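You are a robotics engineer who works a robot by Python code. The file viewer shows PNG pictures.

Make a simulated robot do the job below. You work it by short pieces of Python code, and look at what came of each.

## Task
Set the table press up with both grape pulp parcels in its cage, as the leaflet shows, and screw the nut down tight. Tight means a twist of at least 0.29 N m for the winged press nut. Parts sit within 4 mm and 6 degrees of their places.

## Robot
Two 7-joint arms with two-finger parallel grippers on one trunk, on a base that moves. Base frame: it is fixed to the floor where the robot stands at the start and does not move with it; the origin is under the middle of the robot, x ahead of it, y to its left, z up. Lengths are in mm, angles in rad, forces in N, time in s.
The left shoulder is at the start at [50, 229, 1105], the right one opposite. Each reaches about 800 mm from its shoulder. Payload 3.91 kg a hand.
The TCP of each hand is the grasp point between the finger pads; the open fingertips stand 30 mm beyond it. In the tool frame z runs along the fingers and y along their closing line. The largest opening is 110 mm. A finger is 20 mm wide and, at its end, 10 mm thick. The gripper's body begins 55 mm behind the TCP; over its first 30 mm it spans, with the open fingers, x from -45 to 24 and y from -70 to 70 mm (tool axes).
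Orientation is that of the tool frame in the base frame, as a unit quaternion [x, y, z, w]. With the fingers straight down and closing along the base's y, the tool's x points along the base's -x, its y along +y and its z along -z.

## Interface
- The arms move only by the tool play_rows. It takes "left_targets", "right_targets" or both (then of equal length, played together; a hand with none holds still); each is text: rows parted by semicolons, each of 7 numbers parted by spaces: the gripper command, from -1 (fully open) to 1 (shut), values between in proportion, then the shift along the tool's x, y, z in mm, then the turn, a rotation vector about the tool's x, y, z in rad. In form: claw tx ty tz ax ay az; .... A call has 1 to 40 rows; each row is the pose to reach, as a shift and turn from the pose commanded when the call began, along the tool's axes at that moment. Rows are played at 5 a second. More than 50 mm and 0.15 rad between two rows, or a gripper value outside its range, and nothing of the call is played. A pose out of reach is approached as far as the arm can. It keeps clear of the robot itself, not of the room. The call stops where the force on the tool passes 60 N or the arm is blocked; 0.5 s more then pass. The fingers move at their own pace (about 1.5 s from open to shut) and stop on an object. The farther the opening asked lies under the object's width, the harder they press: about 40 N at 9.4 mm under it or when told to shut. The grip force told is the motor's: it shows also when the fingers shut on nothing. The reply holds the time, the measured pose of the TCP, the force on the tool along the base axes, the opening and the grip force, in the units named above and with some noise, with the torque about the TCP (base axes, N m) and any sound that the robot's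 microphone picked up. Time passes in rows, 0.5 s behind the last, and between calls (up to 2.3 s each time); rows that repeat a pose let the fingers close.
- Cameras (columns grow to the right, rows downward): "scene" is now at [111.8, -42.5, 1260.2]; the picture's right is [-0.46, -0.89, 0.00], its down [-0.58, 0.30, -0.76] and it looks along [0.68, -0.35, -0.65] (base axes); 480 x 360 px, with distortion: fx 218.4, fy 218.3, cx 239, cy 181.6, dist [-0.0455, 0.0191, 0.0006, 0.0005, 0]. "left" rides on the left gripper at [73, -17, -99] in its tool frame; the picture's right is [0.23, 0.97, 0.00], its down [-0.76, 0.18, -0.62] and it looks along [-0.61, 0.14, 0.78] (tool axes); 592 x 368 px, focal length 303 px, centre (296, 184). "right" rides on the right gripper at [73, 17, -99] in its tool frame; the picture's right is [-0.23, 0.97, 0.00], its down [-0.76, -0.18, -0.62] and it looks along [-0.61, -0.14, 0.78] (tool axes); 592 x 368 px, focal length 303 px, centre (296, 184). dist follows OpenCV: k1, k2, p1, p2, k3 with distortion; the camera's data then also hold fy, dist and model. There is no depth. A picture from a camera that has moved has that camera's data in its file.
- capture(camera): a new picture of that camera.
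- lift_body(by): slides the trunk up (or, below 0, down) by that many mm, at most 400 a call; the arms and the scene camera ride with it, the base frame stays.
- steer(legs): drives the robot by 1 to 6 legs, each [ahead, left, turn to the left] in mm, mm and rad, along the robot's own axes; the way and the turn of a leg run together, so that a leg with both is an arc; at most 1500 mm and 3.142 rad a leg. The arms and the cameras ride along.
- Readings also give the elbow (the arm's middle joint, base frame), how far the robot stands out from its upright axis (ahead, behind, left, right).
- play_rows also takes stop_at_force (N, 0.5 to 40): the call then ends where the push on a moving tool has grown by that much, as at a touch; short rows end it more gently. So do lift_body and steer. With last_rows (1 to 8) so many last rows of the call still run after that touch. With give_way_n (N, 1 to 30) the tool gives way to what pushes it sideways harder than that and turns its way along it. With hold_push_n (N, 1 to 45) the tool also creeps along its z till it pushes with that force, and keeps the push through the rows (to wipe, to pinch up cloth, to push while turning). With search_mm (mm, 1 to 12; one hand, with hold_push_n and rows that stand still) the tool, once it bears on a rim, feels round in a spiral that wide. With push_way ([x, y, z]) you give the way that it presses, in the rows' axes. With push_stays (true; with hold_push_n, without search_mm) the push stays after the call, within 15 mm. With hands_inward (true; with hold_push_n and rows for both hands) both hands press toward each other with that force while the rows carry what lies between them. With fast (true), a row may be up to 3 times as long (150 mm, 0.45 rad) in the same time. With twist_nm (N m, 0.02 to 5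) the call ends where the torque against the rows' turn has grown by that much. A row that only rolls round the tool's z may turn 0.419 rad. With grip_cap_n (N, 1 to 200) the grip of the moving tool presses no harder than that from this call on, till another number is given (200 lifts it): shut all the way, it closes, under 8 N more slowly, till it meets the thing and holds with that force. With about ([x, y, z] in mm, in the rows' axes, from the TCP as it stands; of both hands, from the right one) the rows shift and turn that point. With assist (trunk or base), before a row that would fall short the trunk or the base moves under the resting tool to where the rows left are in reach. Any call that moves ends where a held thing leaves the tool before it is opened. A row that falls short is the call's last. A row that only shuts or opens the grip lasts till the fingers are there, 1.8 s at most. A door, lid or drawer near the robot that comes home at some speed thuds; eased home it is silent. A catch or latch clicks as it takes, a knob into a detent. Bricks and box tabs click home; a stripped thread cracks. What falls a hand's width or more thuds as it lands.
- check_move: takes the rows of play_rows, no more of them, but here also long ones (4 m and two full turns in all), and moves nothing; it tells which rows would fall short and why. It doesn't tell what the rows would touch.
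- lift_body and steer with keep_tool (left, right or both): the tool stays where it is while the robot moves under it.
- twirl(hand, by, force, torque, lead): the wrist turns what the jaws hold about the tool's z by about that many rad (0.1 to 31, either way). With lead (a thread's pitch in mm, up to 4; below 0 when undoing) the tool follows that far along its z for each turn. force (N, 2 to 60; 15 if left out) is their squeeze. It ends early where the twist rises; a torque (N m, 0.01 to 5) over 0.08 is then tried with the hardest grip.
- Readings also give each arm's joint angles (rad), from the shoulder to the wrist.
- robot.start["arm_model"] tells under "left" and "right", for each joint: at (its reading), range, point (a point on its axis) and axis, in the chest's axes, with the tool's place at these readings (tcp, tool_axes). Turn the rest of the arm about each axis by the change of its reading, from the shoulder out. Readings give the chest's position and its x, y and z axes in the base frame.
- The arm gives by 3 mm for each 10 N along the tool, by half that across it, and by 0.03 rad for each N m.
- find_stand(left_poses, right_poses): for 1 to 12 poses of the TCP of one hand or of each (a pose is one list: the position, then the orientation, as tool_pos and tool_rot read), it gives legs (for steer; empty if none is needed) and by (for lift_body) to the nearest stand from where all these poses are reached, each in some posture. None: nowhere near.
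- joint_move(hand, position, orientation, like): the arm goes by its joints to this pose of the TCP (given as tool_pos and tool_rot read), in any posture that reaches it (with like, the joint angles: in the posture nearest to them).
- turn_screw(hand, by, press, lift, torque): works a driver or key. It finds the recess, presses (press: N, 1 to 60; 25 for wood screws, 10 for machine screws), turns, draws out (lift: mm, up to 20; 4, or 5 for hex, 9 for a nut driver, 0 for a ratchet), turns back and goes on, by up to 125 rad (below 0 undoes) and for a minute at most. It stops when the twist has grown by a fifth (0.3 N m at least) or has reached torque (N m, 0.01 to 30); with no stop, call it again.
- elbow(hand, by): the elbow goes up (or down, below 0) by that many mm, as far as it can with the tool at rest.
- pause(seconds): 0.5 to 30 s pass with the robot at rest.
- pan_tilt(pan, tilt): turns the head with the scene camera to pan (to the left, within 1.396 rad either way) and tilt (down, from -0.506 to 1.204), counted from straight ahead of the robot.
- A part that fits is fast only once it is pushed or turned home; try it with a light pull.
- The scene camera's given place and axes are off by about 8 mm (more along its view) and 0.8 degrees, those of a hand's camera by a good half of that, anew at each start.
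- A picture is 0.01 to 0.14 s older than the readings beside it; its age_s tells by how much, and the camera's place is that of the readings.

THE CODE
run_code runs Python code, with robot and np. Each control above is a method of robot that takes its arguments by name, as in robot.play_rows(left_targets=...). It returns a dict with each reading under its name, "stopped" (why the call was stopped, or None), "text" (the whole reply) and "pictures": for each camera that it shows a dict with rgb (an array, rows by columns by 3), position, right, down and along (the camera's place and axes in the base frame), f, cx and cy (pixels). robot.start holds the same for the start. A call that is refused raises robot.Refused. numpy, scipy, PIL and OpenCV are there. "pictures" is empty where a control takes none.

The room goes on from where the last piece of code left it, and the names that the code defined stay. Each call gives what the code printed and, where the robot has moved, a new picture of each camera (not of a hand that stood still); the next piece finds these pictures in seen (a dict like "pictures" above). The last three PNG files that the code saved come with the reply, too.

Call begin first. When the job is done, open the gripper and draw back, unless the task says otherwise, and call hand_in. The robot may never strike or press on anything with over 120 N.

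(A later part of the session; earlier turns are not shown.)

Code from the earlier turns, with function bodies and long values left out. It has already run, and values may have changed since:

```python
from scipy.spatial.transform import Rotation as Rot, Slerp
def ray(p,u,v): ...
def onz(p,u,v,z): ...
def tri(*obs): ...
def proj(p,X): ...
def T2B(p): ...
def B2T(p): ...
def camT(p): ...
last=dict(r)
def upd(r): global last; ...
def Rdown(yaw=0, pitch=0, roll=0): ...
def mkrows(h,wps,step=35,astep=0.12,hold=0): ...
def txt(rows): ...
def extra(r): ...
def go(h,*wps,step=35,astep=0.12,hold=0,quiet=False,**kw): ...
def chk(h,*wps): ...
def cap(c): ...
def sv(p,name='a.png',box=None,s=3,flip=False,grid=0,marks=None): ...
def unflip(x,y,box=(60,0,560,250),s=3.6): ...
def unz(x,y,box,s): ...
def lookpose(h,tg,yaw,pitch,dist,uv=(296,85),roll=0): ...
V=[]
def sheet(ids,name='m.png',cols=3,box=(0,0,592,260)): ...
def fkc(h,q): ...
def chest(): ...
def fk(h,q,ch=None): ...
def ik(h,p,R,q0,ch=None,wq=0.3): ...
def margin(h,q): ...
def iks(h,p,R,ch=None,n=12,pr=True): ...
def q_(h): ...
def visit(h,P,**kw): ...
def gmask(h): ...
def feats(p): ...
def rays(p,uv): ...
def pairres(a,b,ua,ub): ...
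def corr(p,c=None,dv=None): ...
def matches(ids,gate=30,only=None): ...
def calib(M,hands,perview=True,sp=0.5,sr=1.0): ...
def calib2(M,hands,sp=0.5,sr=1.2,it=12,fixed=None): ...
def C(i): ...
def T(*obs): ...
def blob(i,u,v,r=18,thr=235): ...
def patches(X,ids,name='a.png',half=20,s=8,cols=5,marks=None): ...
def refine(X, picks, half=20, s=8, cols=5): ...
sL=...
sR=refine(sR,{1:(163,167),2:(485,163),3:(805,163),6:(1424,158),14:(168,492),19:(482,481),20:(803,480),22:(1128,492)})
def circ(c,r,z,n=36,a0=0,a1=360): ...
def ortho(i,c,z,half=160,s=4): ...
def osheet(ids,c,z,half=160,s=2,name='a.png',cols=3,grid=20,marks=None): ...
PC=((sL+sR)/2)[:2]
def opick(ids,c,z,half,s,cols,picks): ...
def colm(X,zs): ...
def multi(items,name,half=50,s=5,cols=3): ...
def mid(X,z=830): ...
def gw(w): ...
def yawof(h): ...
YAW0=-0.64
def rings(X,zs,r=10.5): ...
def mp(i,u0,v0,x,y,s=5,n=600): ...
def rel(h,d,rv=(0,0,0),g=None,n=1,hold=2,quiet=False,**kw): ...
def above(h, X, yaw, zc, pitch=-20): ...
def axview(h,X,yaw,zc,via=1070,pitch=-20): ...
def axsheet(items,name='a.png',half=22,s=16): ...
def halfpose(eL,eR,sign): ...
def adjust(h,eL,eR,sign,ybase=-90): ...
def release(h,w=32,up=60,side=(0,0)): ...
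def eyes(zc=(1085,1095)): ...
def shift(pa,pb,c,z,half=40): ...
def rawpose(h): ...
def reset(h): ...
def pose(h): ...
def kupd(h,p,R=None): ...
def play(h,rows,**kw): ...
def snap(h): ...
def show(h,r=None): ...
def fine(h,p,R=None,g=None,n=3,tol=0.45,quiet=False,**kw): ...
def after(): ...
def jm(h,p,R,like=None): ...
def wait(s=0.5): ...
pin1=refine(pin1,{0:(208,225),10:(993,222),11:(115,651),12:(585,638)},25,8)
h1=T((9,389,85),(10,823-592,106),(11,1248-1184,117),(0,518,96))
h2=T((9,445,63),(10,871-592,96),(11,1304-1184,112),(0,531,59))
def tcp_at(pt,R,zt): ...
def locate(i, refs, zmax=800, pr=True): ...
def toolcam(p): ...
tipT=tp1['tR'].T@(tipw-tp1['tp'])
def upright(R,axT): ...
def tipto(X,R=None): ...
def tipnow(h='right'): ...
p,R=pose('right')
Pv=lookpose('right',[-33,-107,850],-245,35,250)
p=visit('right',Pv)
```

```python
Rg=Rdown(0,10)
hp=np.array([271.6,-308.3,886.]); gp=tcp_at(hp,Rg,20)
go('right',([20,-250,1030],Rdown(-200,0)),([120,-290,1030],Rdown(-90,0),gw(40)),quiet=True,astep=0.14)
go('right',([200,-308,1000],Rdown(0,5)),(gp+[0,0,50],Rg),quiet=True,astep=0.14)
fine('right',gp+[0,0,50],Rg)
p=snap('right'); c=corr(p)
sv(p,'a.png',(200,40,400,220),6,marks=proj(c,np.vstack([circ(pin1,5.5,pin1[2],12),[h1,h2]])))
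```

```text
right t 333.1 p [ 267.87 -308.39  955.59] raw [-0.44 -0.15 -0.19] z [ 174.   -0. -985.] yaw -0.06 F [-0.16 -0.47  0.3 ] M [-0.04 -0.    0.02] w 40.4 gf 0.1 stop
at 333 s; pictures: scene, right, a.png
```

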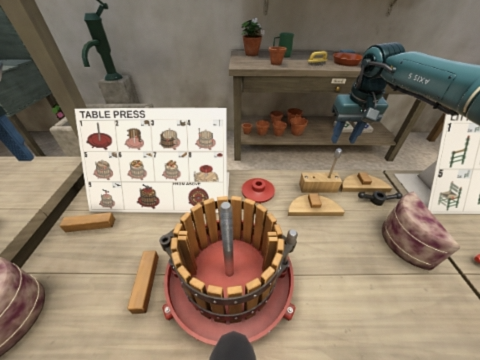

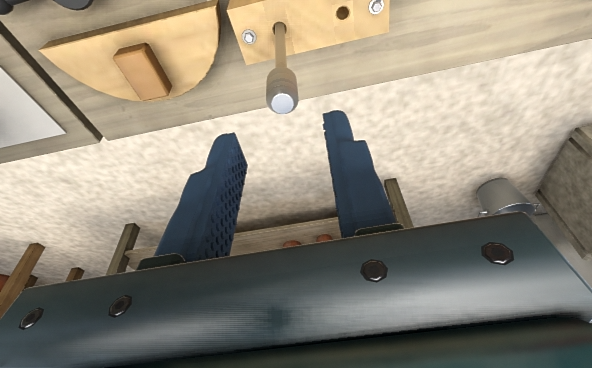

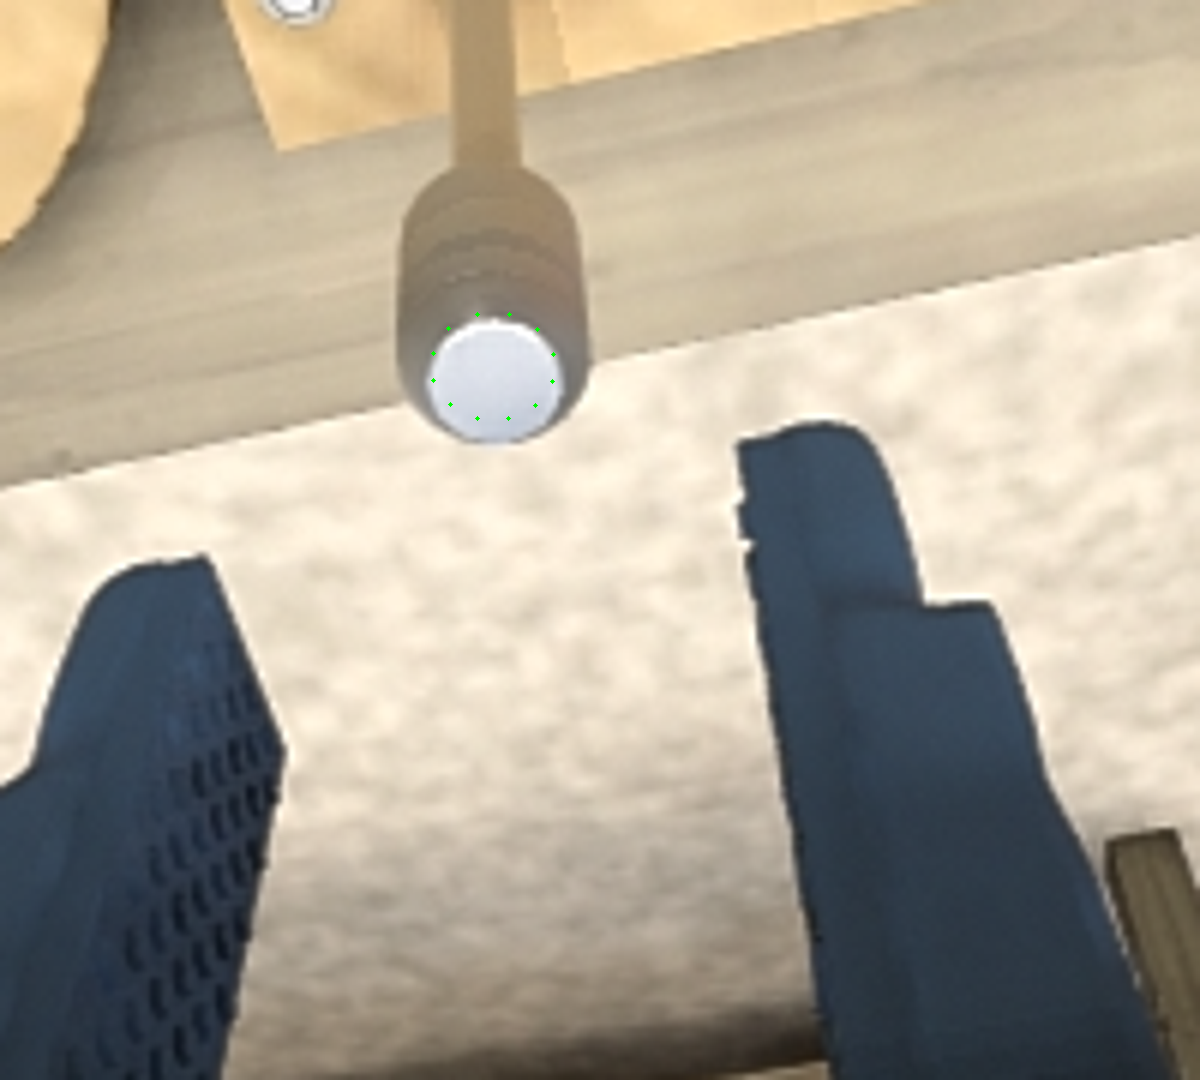

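```python
gp=gp+[1,0,0]
go('right',(gp,Rg),step=12,stop_at_force=6,quiet=True)
fine('right',gp,Rg)
rel('right',[0,0,0],g=gw(22),hold=1,quiet=True); rel('right',[0,0,0],g=1,hold=3)
zg=pose('right')[0][2]
rel('right',[-0.8,0,30],n=4,hold=1); rel('right',[-0.7,0,60],n=4,hold=2)
p=snap('right'); tp2=p; sv(p,'a.png',(220,0,360,180),7,grid=20)
```

```text
right t 337.0 p [ 269.29 -308.36  905.83] raw [ 0.45 -0.15  0.37] z [ 174.    0. -985.] yaw -0.01 F [-0.41  0.29  0.2 ] M [-0.   -0.02  0.02] w 40.4 gf 0.0 stop 
right t 339.2 p [ 269.29 -308.36  905.83] raw [ 0.29 -0.31  0.37] z [ 174.    0. -985.] yaw -0.01 F [-0.63  0.    0.6 ] M [-0.02  0.02 -0.01] w 16.5 gf 39.7 stop 
right t 340.4 p [ 268.59 -308.2   936.21] raw [0.2  0.33 0.79] z [ 175.    0. -985.] yaw -0.02 F [-0.03 -0.22 -1.2 ] M [-0.04 -0.03  0.  ] w 16.5 gf 40.1 stop 
right t 341.7 p [ 268.03 -307.88  995.83] raw [ 0.2   0.45 -0.53] z [ 175.   -0. -985.] yaw -0.08 F [-0.29 -0.41  0.  ] M [ 0.    0.   -0.02] w 16.5 gf 39.4 stop
at 342 s; pictures: scene, right, a.png
```

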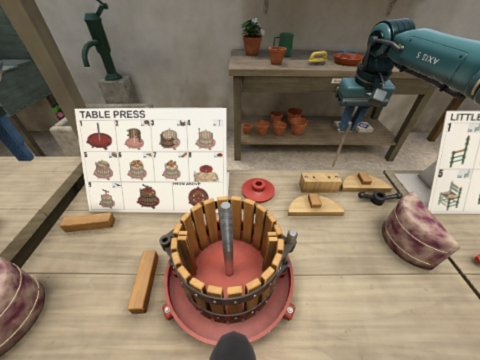

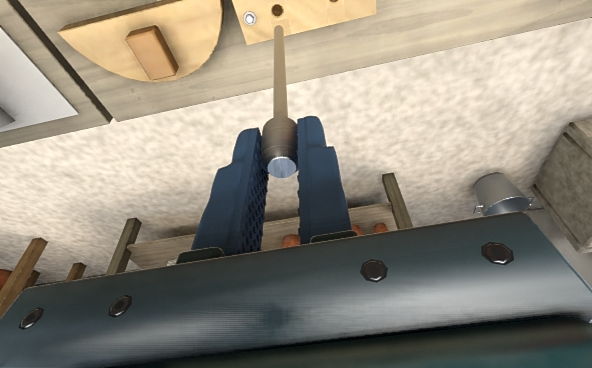

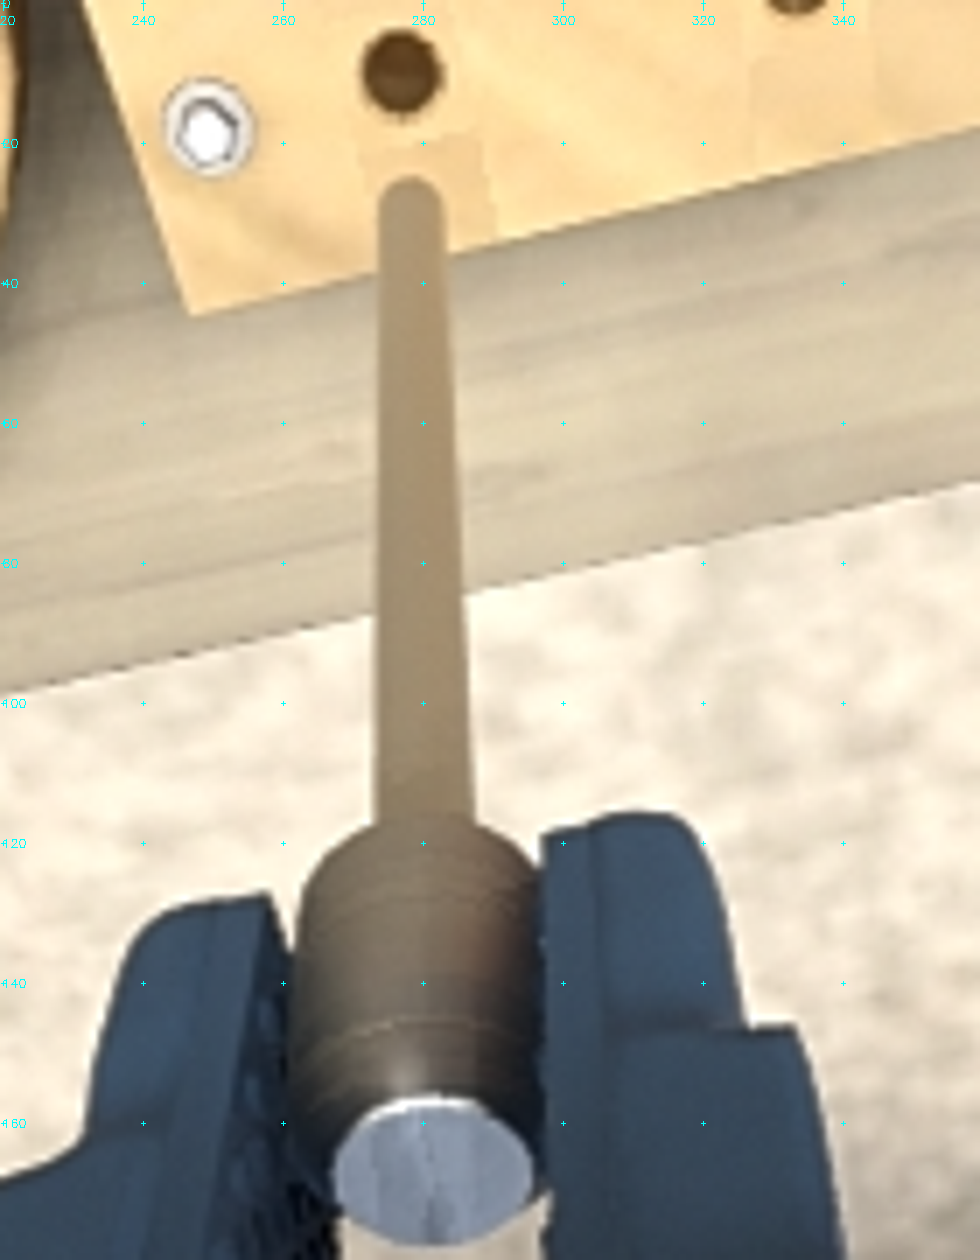

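```python
dzl=tp2['tp'][2]-zg
hd=onz(corr(tp2),281.4,166.8,898.5+dzl); tipw=onz(corr(tp2),278.2,29.2,747+dzl); print(hd,tipw)
tipT=tp2['tR'].T@(tipw-tp2['tp']); axT=tp2['tR'].T@(tipw-hd); axT/=np.linalg.norm(axT); print(tipT,axT)
Ri=upright(Rdown(-90+YAW0,10),axT)
go('left',([-40,470,1080],Rdown(90,0)),quiet=True)
aim=np.array([-29.3,125.5])
w=[([220,-250,1100],Rdown(-20,10)),tipto([120,-50,940]),tipto([90,125,940]),tipto([*aim,935])]
chk('right',*w,tipto([*aim,775]))
go('right',*w,quiet=True)
fine('right',*tipto([*aim,912]))
p=snap('right'); c=corr(p)
sv(p,'a.png',(235,0,325,80),12,marks=proj(c,np.vstack([circ(aim,10.5,902,16),circ(aim,3.5,912,8),circ(sL,10.5,786,16)])))
```

```text
[ 269.44 -307.59  987.79] [ 272.62 -308.64  836.29]
[ 23.39  -0.8  157.16] [ 0.15 -0.01  0.99]
right right hand would fall short: row 6 (row 6: joint 2 at its end (1 is at the shoulder); short by 14.0 mm and 0.0 rad; another posture of the arm reaches the last pose; with assist the robot looks for a place from which the rows are in reach)
right t 350.4 p [ -29.38  127.   1071.  ] raw [0.45 0.68 0.2 ] z [   6. -153. -988.] yaw -90.64 F [ 1.07 -0.38 -0.4 ] M [-0.01 -0.01  0.01] w 16.5 gf 40.1 stop
at 350 s; pictures: scene, right, left, a.png
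```

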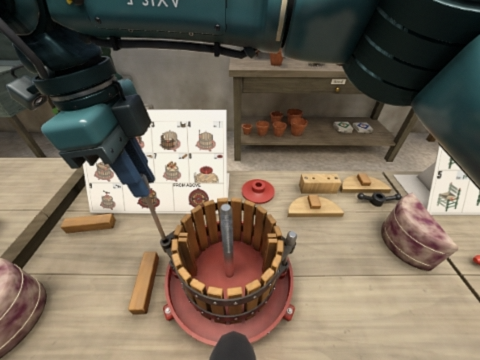

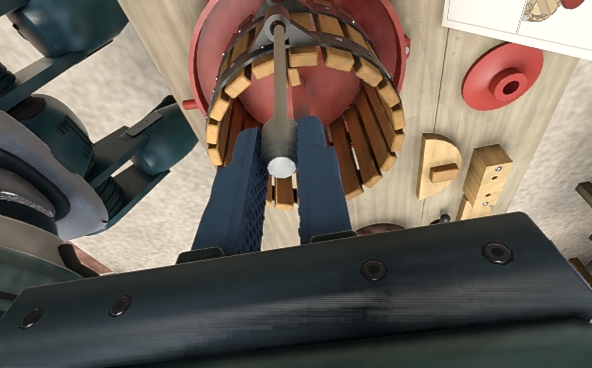

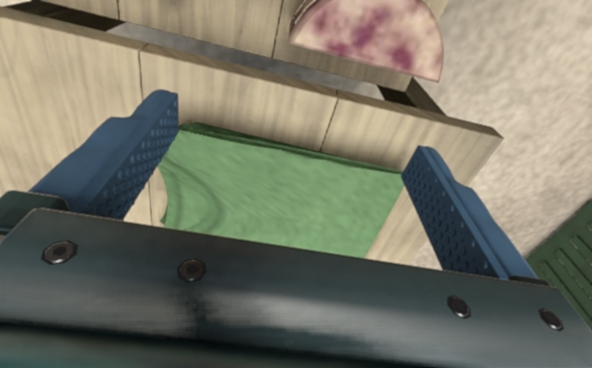

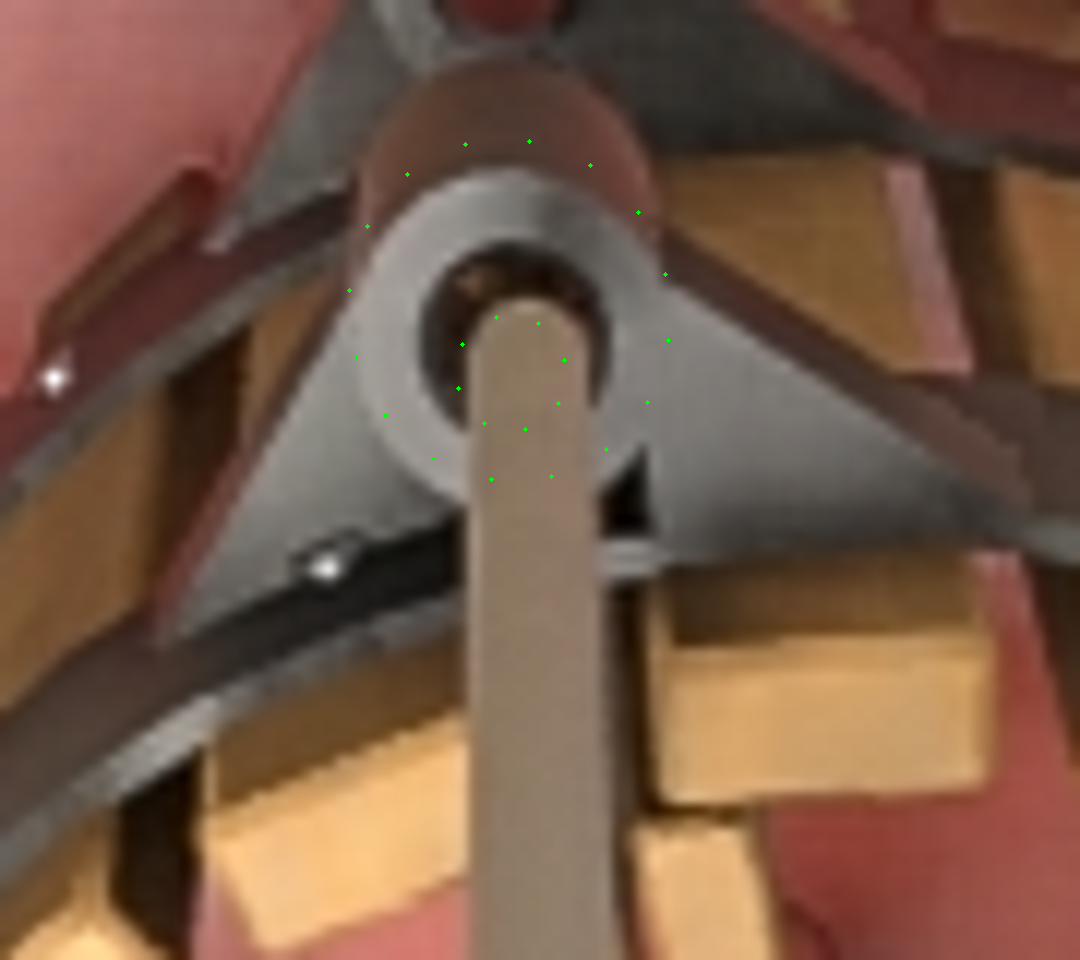

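```python
go('right',tipto([10,150,945]),quiet=True)
r=upd(robot.steer(legs=[[-20,0,0]])); extra(r)
r=upd(robot.steer(legs=[[0,50,0]],keep_tool='right')); extra(r); after()
print(B2T(last['chest position']),q_('right')); show('right'); show('left'); print(tipnow())
chk('right',tipto([*aim,935]),tipto([*aim,765]))
```

```text
>> stops so far: 1
  >> stops so far: 1
[-408.84   44.45 1118.2 ] [ 1.98 -0.21 -1.5   1.12 -1.24  1.88 -0.2 ]
right t 354.4 p [  -8.55  154.56 1104.7 ] raw [0. 0. 0.] z [   6. -160. -987.] yaw -90.58 F [-0.03  1.36 -0.7 ] M [ 0.    0.   -0.01] w 16.5 gf 40.5 stop 
left t 354.4 p [ -61.1  520.4 1078.6] raw [0. 0. 0.] z [    4.     2. -1000.] yaw 89.94 F [ 0.16 -0.47  0.3 ] M [-0.01  0.03 -0.01] w 109.9 gf 0.1 stop 
[ -8.08 152.46 945.82]
right every row is in reach
at 354 s; pictures: scene, right, left
```

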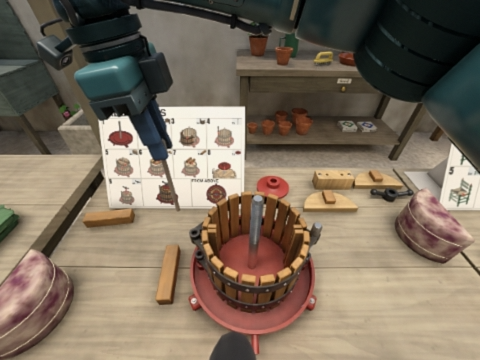

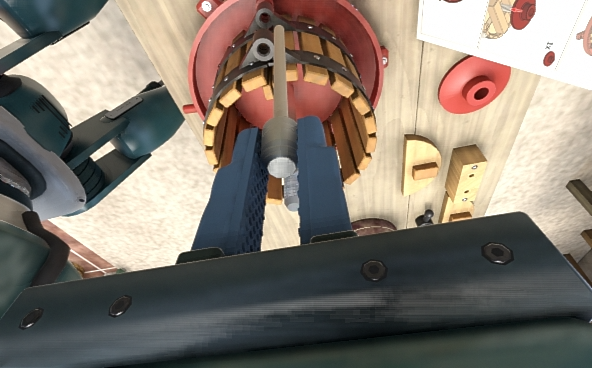

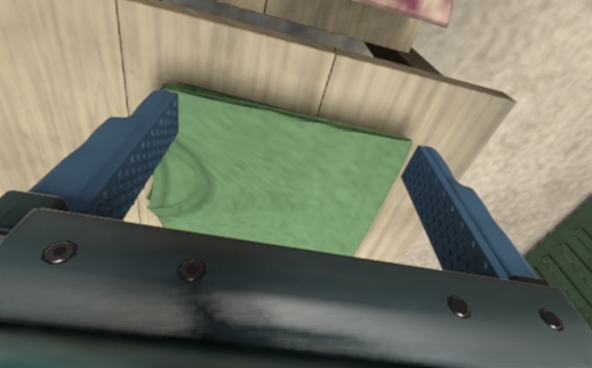

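```python
aim=np.array([-29.8,124.5])
go('right',tipto([*aim,930]),quiet=True)
fine('right',*tipto([*aim,909]))
p=snap('right'); c=corr(p)
sv(p,'a.png',(245,0,315,60),16,marks=proj(c,np.vstack([circ(aim,10.5,902,16),circ(aim,3.5,909,8)])))
```

```text
right t 357.3 p [ -30.29  125.79 1067.63] raw [-0.45  0.34 -0.63] z [   5. -154. -988.] yaw -90.65 F [-0.66  0.41 -0.4 ] M [-0.    0.01  0.  ] w 16.5 gf 39.7 stop
at 357 s; pictures: scene, right, a.png
```

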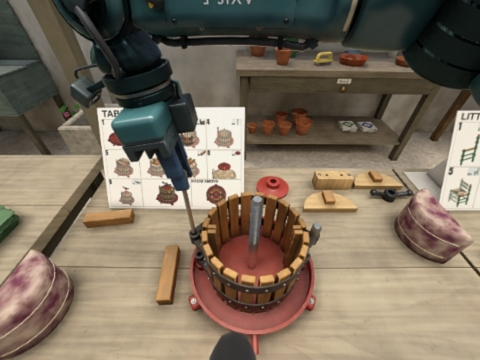

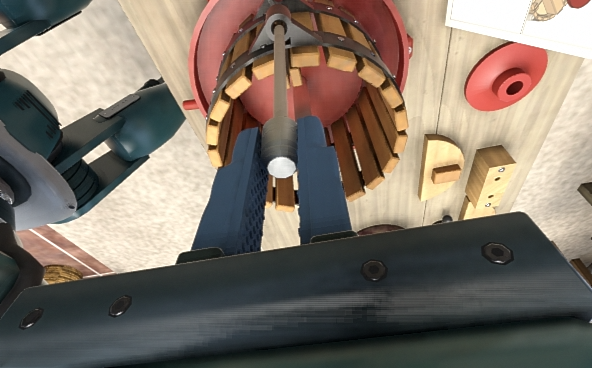

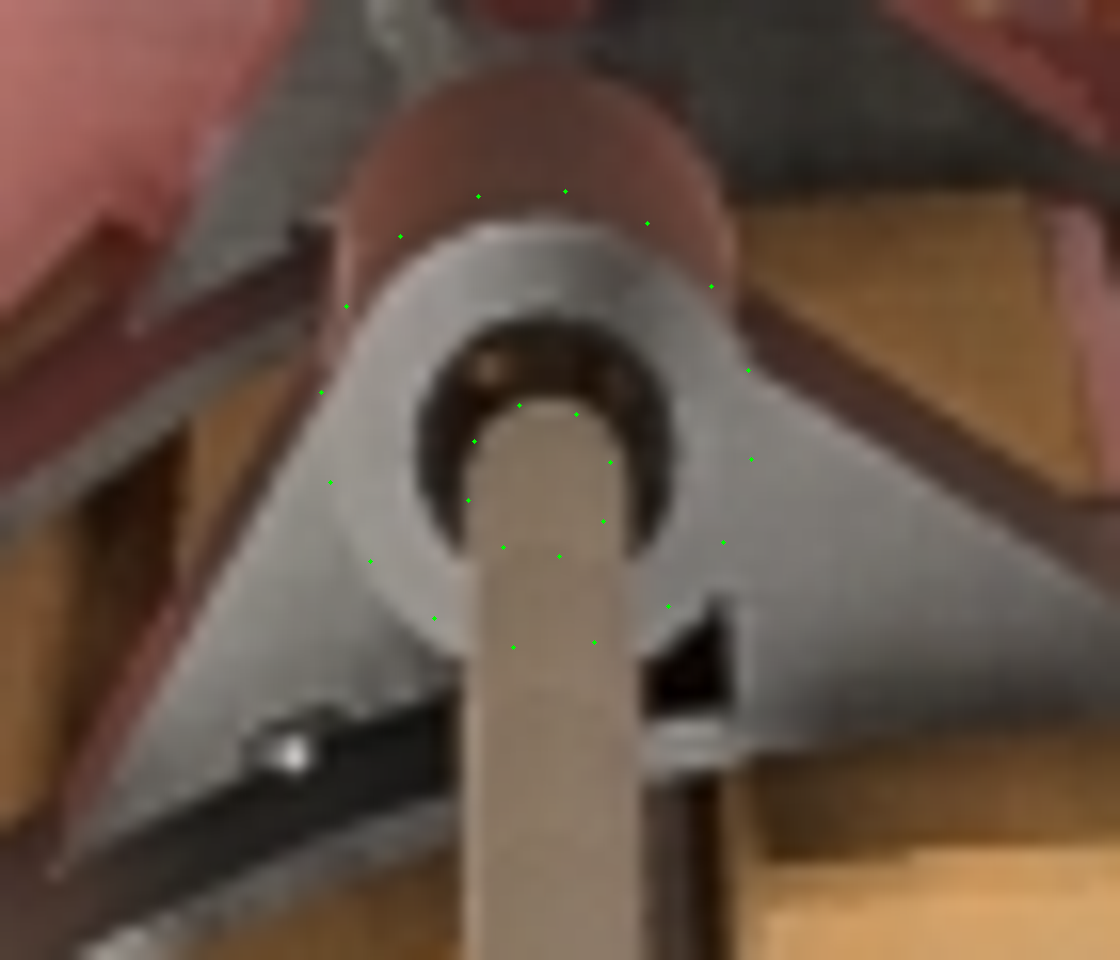

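```python
rel('right',[-0.2,-0.7,-2],hold=0,quiet=True)
rel('right',[-0.5,0,-36],n=12,hold=1,stop_at_force=8); print(tipnow())
if not last['stopped']:
    rel('right',[0,0,-45],n=9,hold=1,stop_at_force=8); print(tipnow())
if not last['stopped']:
    rel('right',[0,0,-35],n=12,hold=1,stop_at_force=8); print(tipnow())
if not last['stopped']:
    rel('right',[0,0,-20],n=10,hold=1,stop_at_force=8); print(tipnow())
```

```text
right t 360.9 p [ -30.84  124.6  1028.94] raw [ 0.04 -0.17 -1.64] z [   6. -153. -988.] yaw -90.65 F [-0.06  0.82  0.1 ] M [ 0.13 -0.01  0.  ] w 16.5 gf 40.0 stop 
[-30.39 123.6  870.04]
right t 363.3 p [-31.07 124.41 984.91] raw [-0.37 -0.3   1.59] z [   7. -153. -988.] yaw -90.64 F [1.46 2.59 0.  ] M [ 0.2  -0.03  0.02] w 16.5 gf 39.9 stop 
[-30.52 123.54 826.02]
right t 366.2 p [-31.18 124.47 950.36] raw [-0.19  0.09  0.74] z [   8. -154. -988.] yaw -90.64 F [ 0.44 -0.06  0.4 ] M [-0.01 -0.    0.  ] w 16.5 gf 39.6 stop 
[-30.45 123.43 791.47]
right t 368.5 p [-30.2  124.52 938.4 ] raw [0. 0. 0.] z [   5. -152. -988.] yaw -90.59 F [0.63 0.63 0.7 ] M [0.1  0.04 0.03] w 16.5 gf 39.7 stop stopped in row 9 (right hand): the force on the tool changed by as muc
[-29.94 123.76 779.51]
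at 369 s; pictures: scene, right
```

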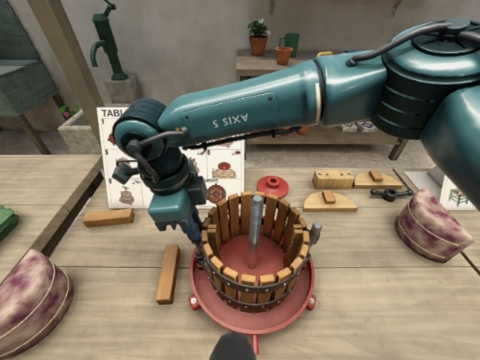

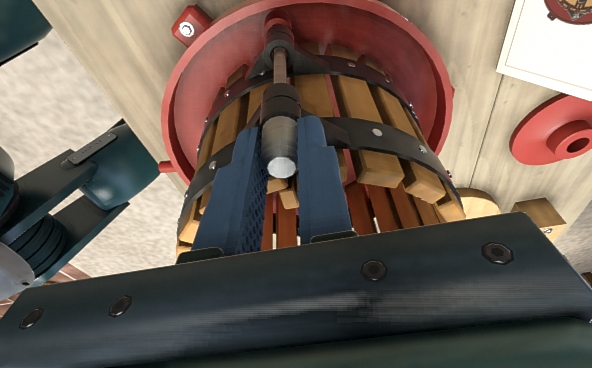

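```python
rel('right',[0,0,0],g=gw(32),hold=3,quiet=True)
p,R=pose('right'); rel('right',-R[:,2]*70,n=4,hold=1,quiet=True)
p=snap('right'); sv(p,'a.png',(220,0,360,130),8)
n0=len(V)
go('right',([-30,120,1070],Rdown(-90,0),-1),quiet=True)
visit('right',above('right',PC+[0,10],-90,1175))
visit('right',above('right',PC+[0,-70],-90,1175))
osheet([n0,n0+1],PC,918,135,3.2,'b.png',2,20)
```

```text
79 [ -54.33  -11.16 1059.81] 2.7
80 [ -52.18  -95.81 1058.7 ] 2.7
at 375 s; pictures: scene, right, a.png, b.png
```

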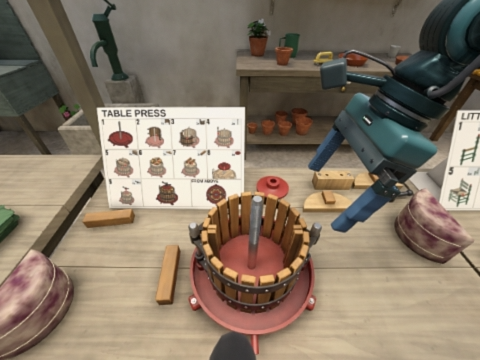

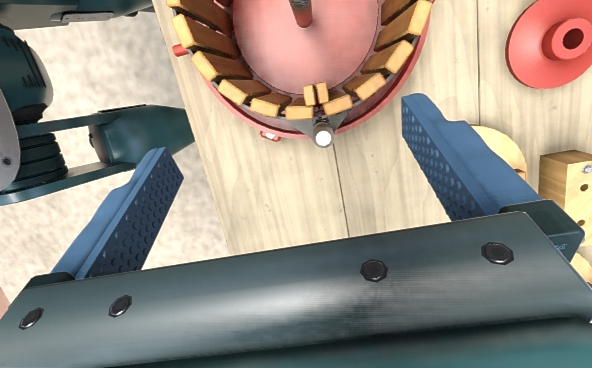

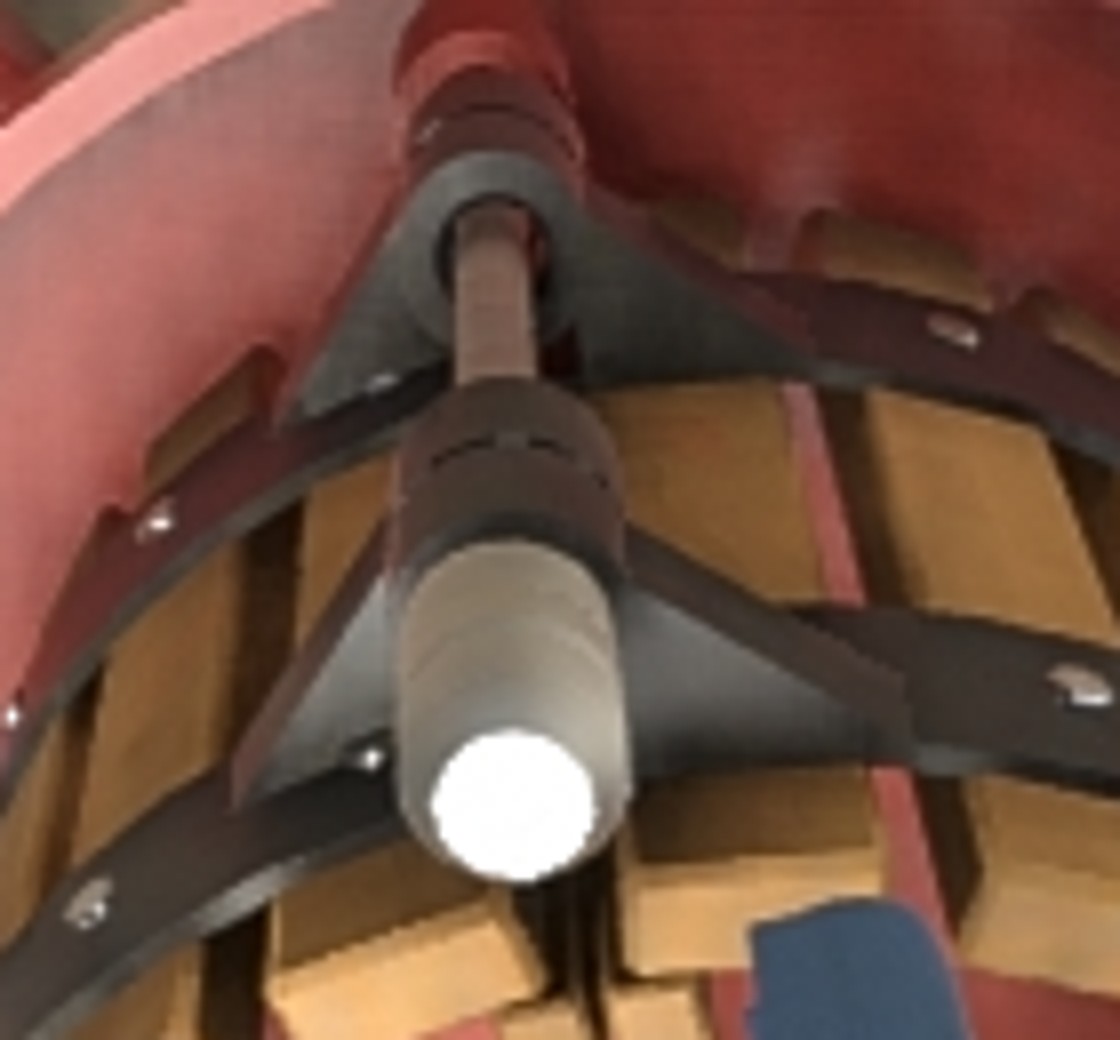

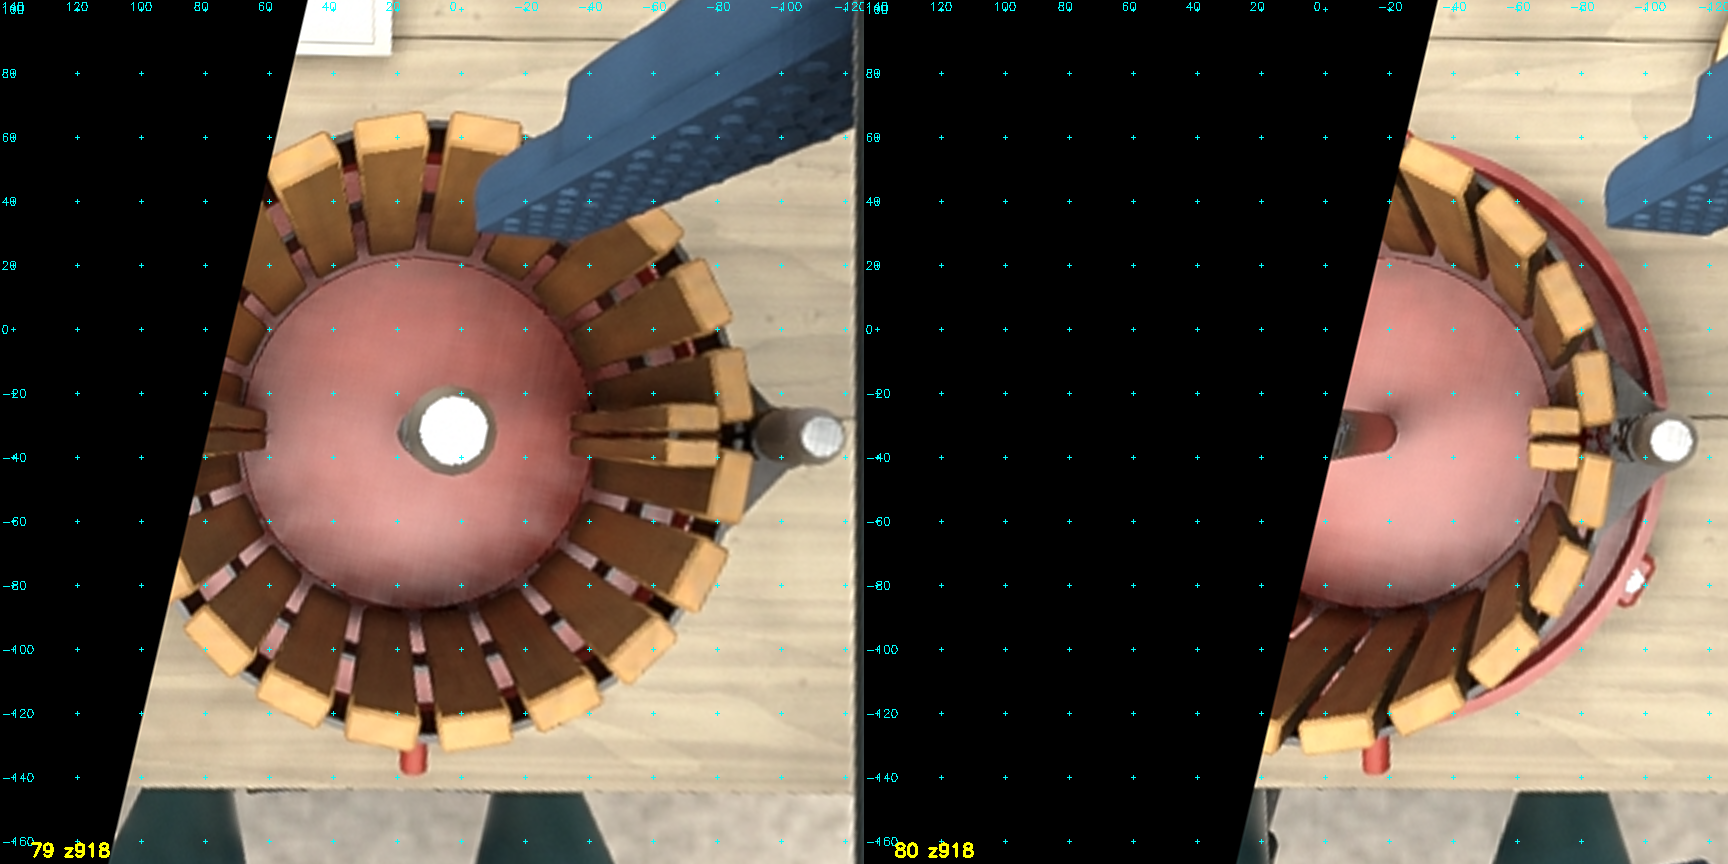

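```python
n0=len(V)
go('right',([-20,-300,1060],Rdown(-90,-10)),quiet=True)
visit('right',above('right',(62,-440),-90,1110))
visit('right',lookpose('right',[62,-445,820],-10,25,300))
visit('right',lookpose('right',[62,-445,820],-60,15,300))
sheet(range(n0,len(V)),cols=2)
osheet([n0,n0+1,n0+2],(62,-440),851,100,3,'b.png',3,10)
```

```text
81 [  39.31 -471.41  991.97] 3.0
82 [ -39.07 -420.15  973.56] 1.0
83 [  31.07 -378.92  987.76] 2.7
at 384 s; pictures: scene, right, m.png, b.png
```

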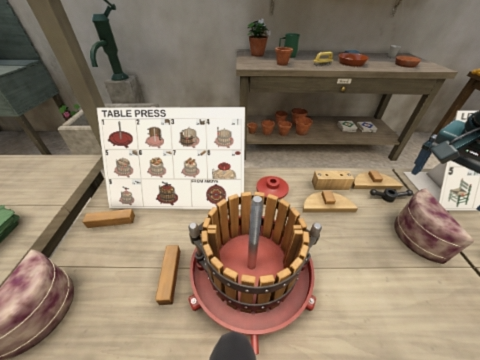

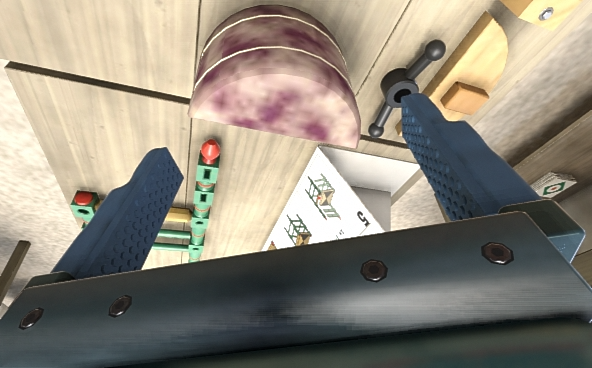

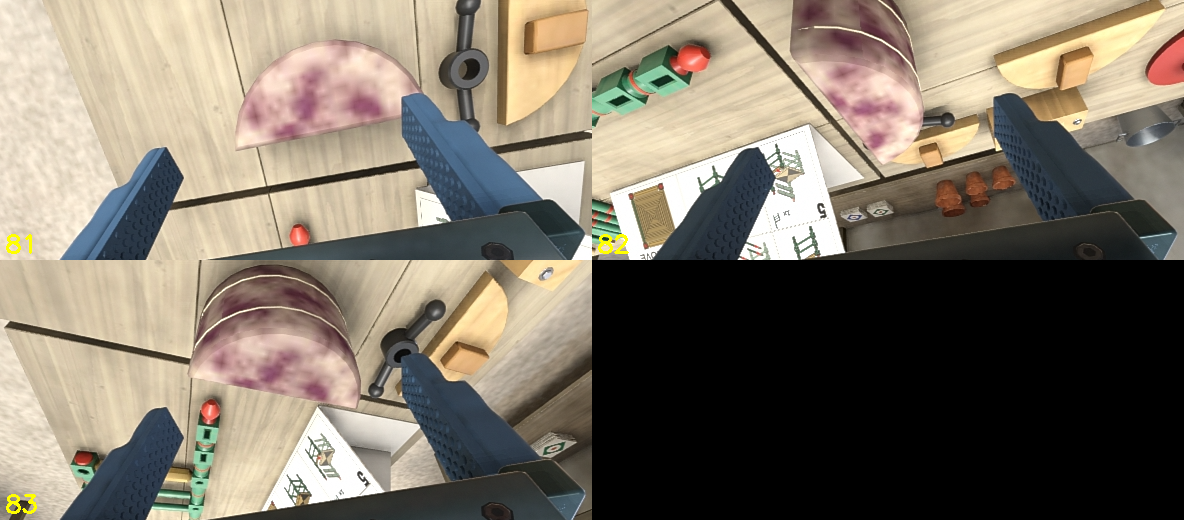

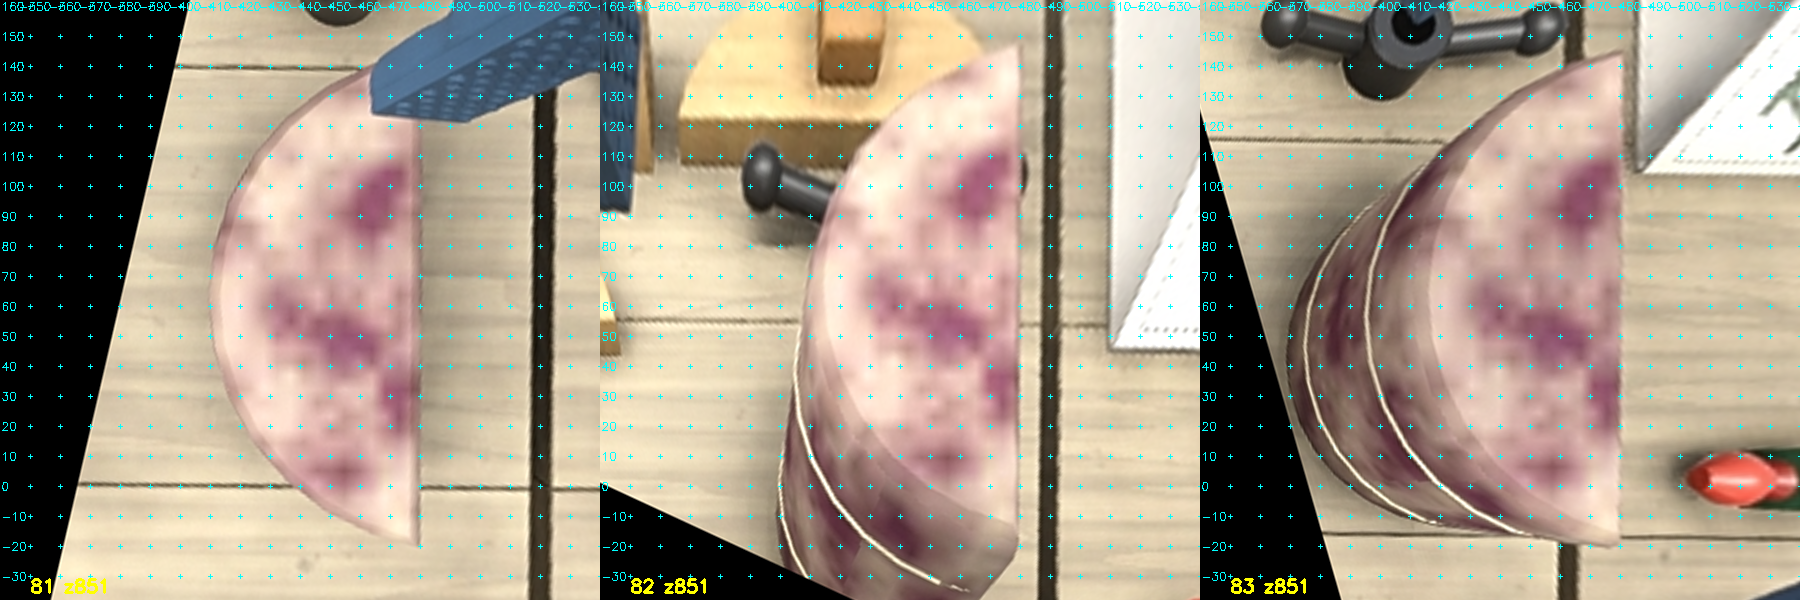

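```python
def seg(c,yaw,R=83.7,d=14.2,z=0):
    a0=np.degrees(np.arccos(d/R)); P=circ((0,0),R,z,19,-a0,a0); P=np.vstack([P,np.stack([np.full(9,d),np.linspace(-80,80,9),np.full(9,z)],1)])
    return P@Rot.from_euler('z',yaw,degrees=True).as_matrix().T+[c[0],c[1],0]
osheet([81,82,83,6,7,13],(62,-440),855,95,3,'a.png',3,20,marks=seg((61.5,-491),90))
osheet([15,16,17,18,23,24],(-112,440),855,95,3,'b.png',3,20,marks=seg((-112,489),-90))
a_=([15,16,17,18,23,24],(-90,440),860,120,2.5,3)
print(opick(*a_,[(162,318),(752,288),(1364,858)]) if 0 else '')
for z in (800,820,840): print(z,[onz(C(i),*proj(C(i),[x,y,860]),z)[1].round(1) for i,x,y in[(15,-99,495.5),(16,-86,511),(18,-110,517),(23,0,464),(24,-73,495)]])
```

```text
800 [np.float64(538.3), np.float64(552.2), np.float64(539.8), np.float64(536.4), np.float64(537.6)]
820 [np.float64(524.0), np.float64(538.4), np.float64(532.2), np.float64(512.2), np.float64(523.4)]
840 [np.float64(509.8), np.float64(524.7), np.float64(524.6), np.float64(488.1), np.float64(509.2)]
at 384 s; pictures: a.png, b.png
```

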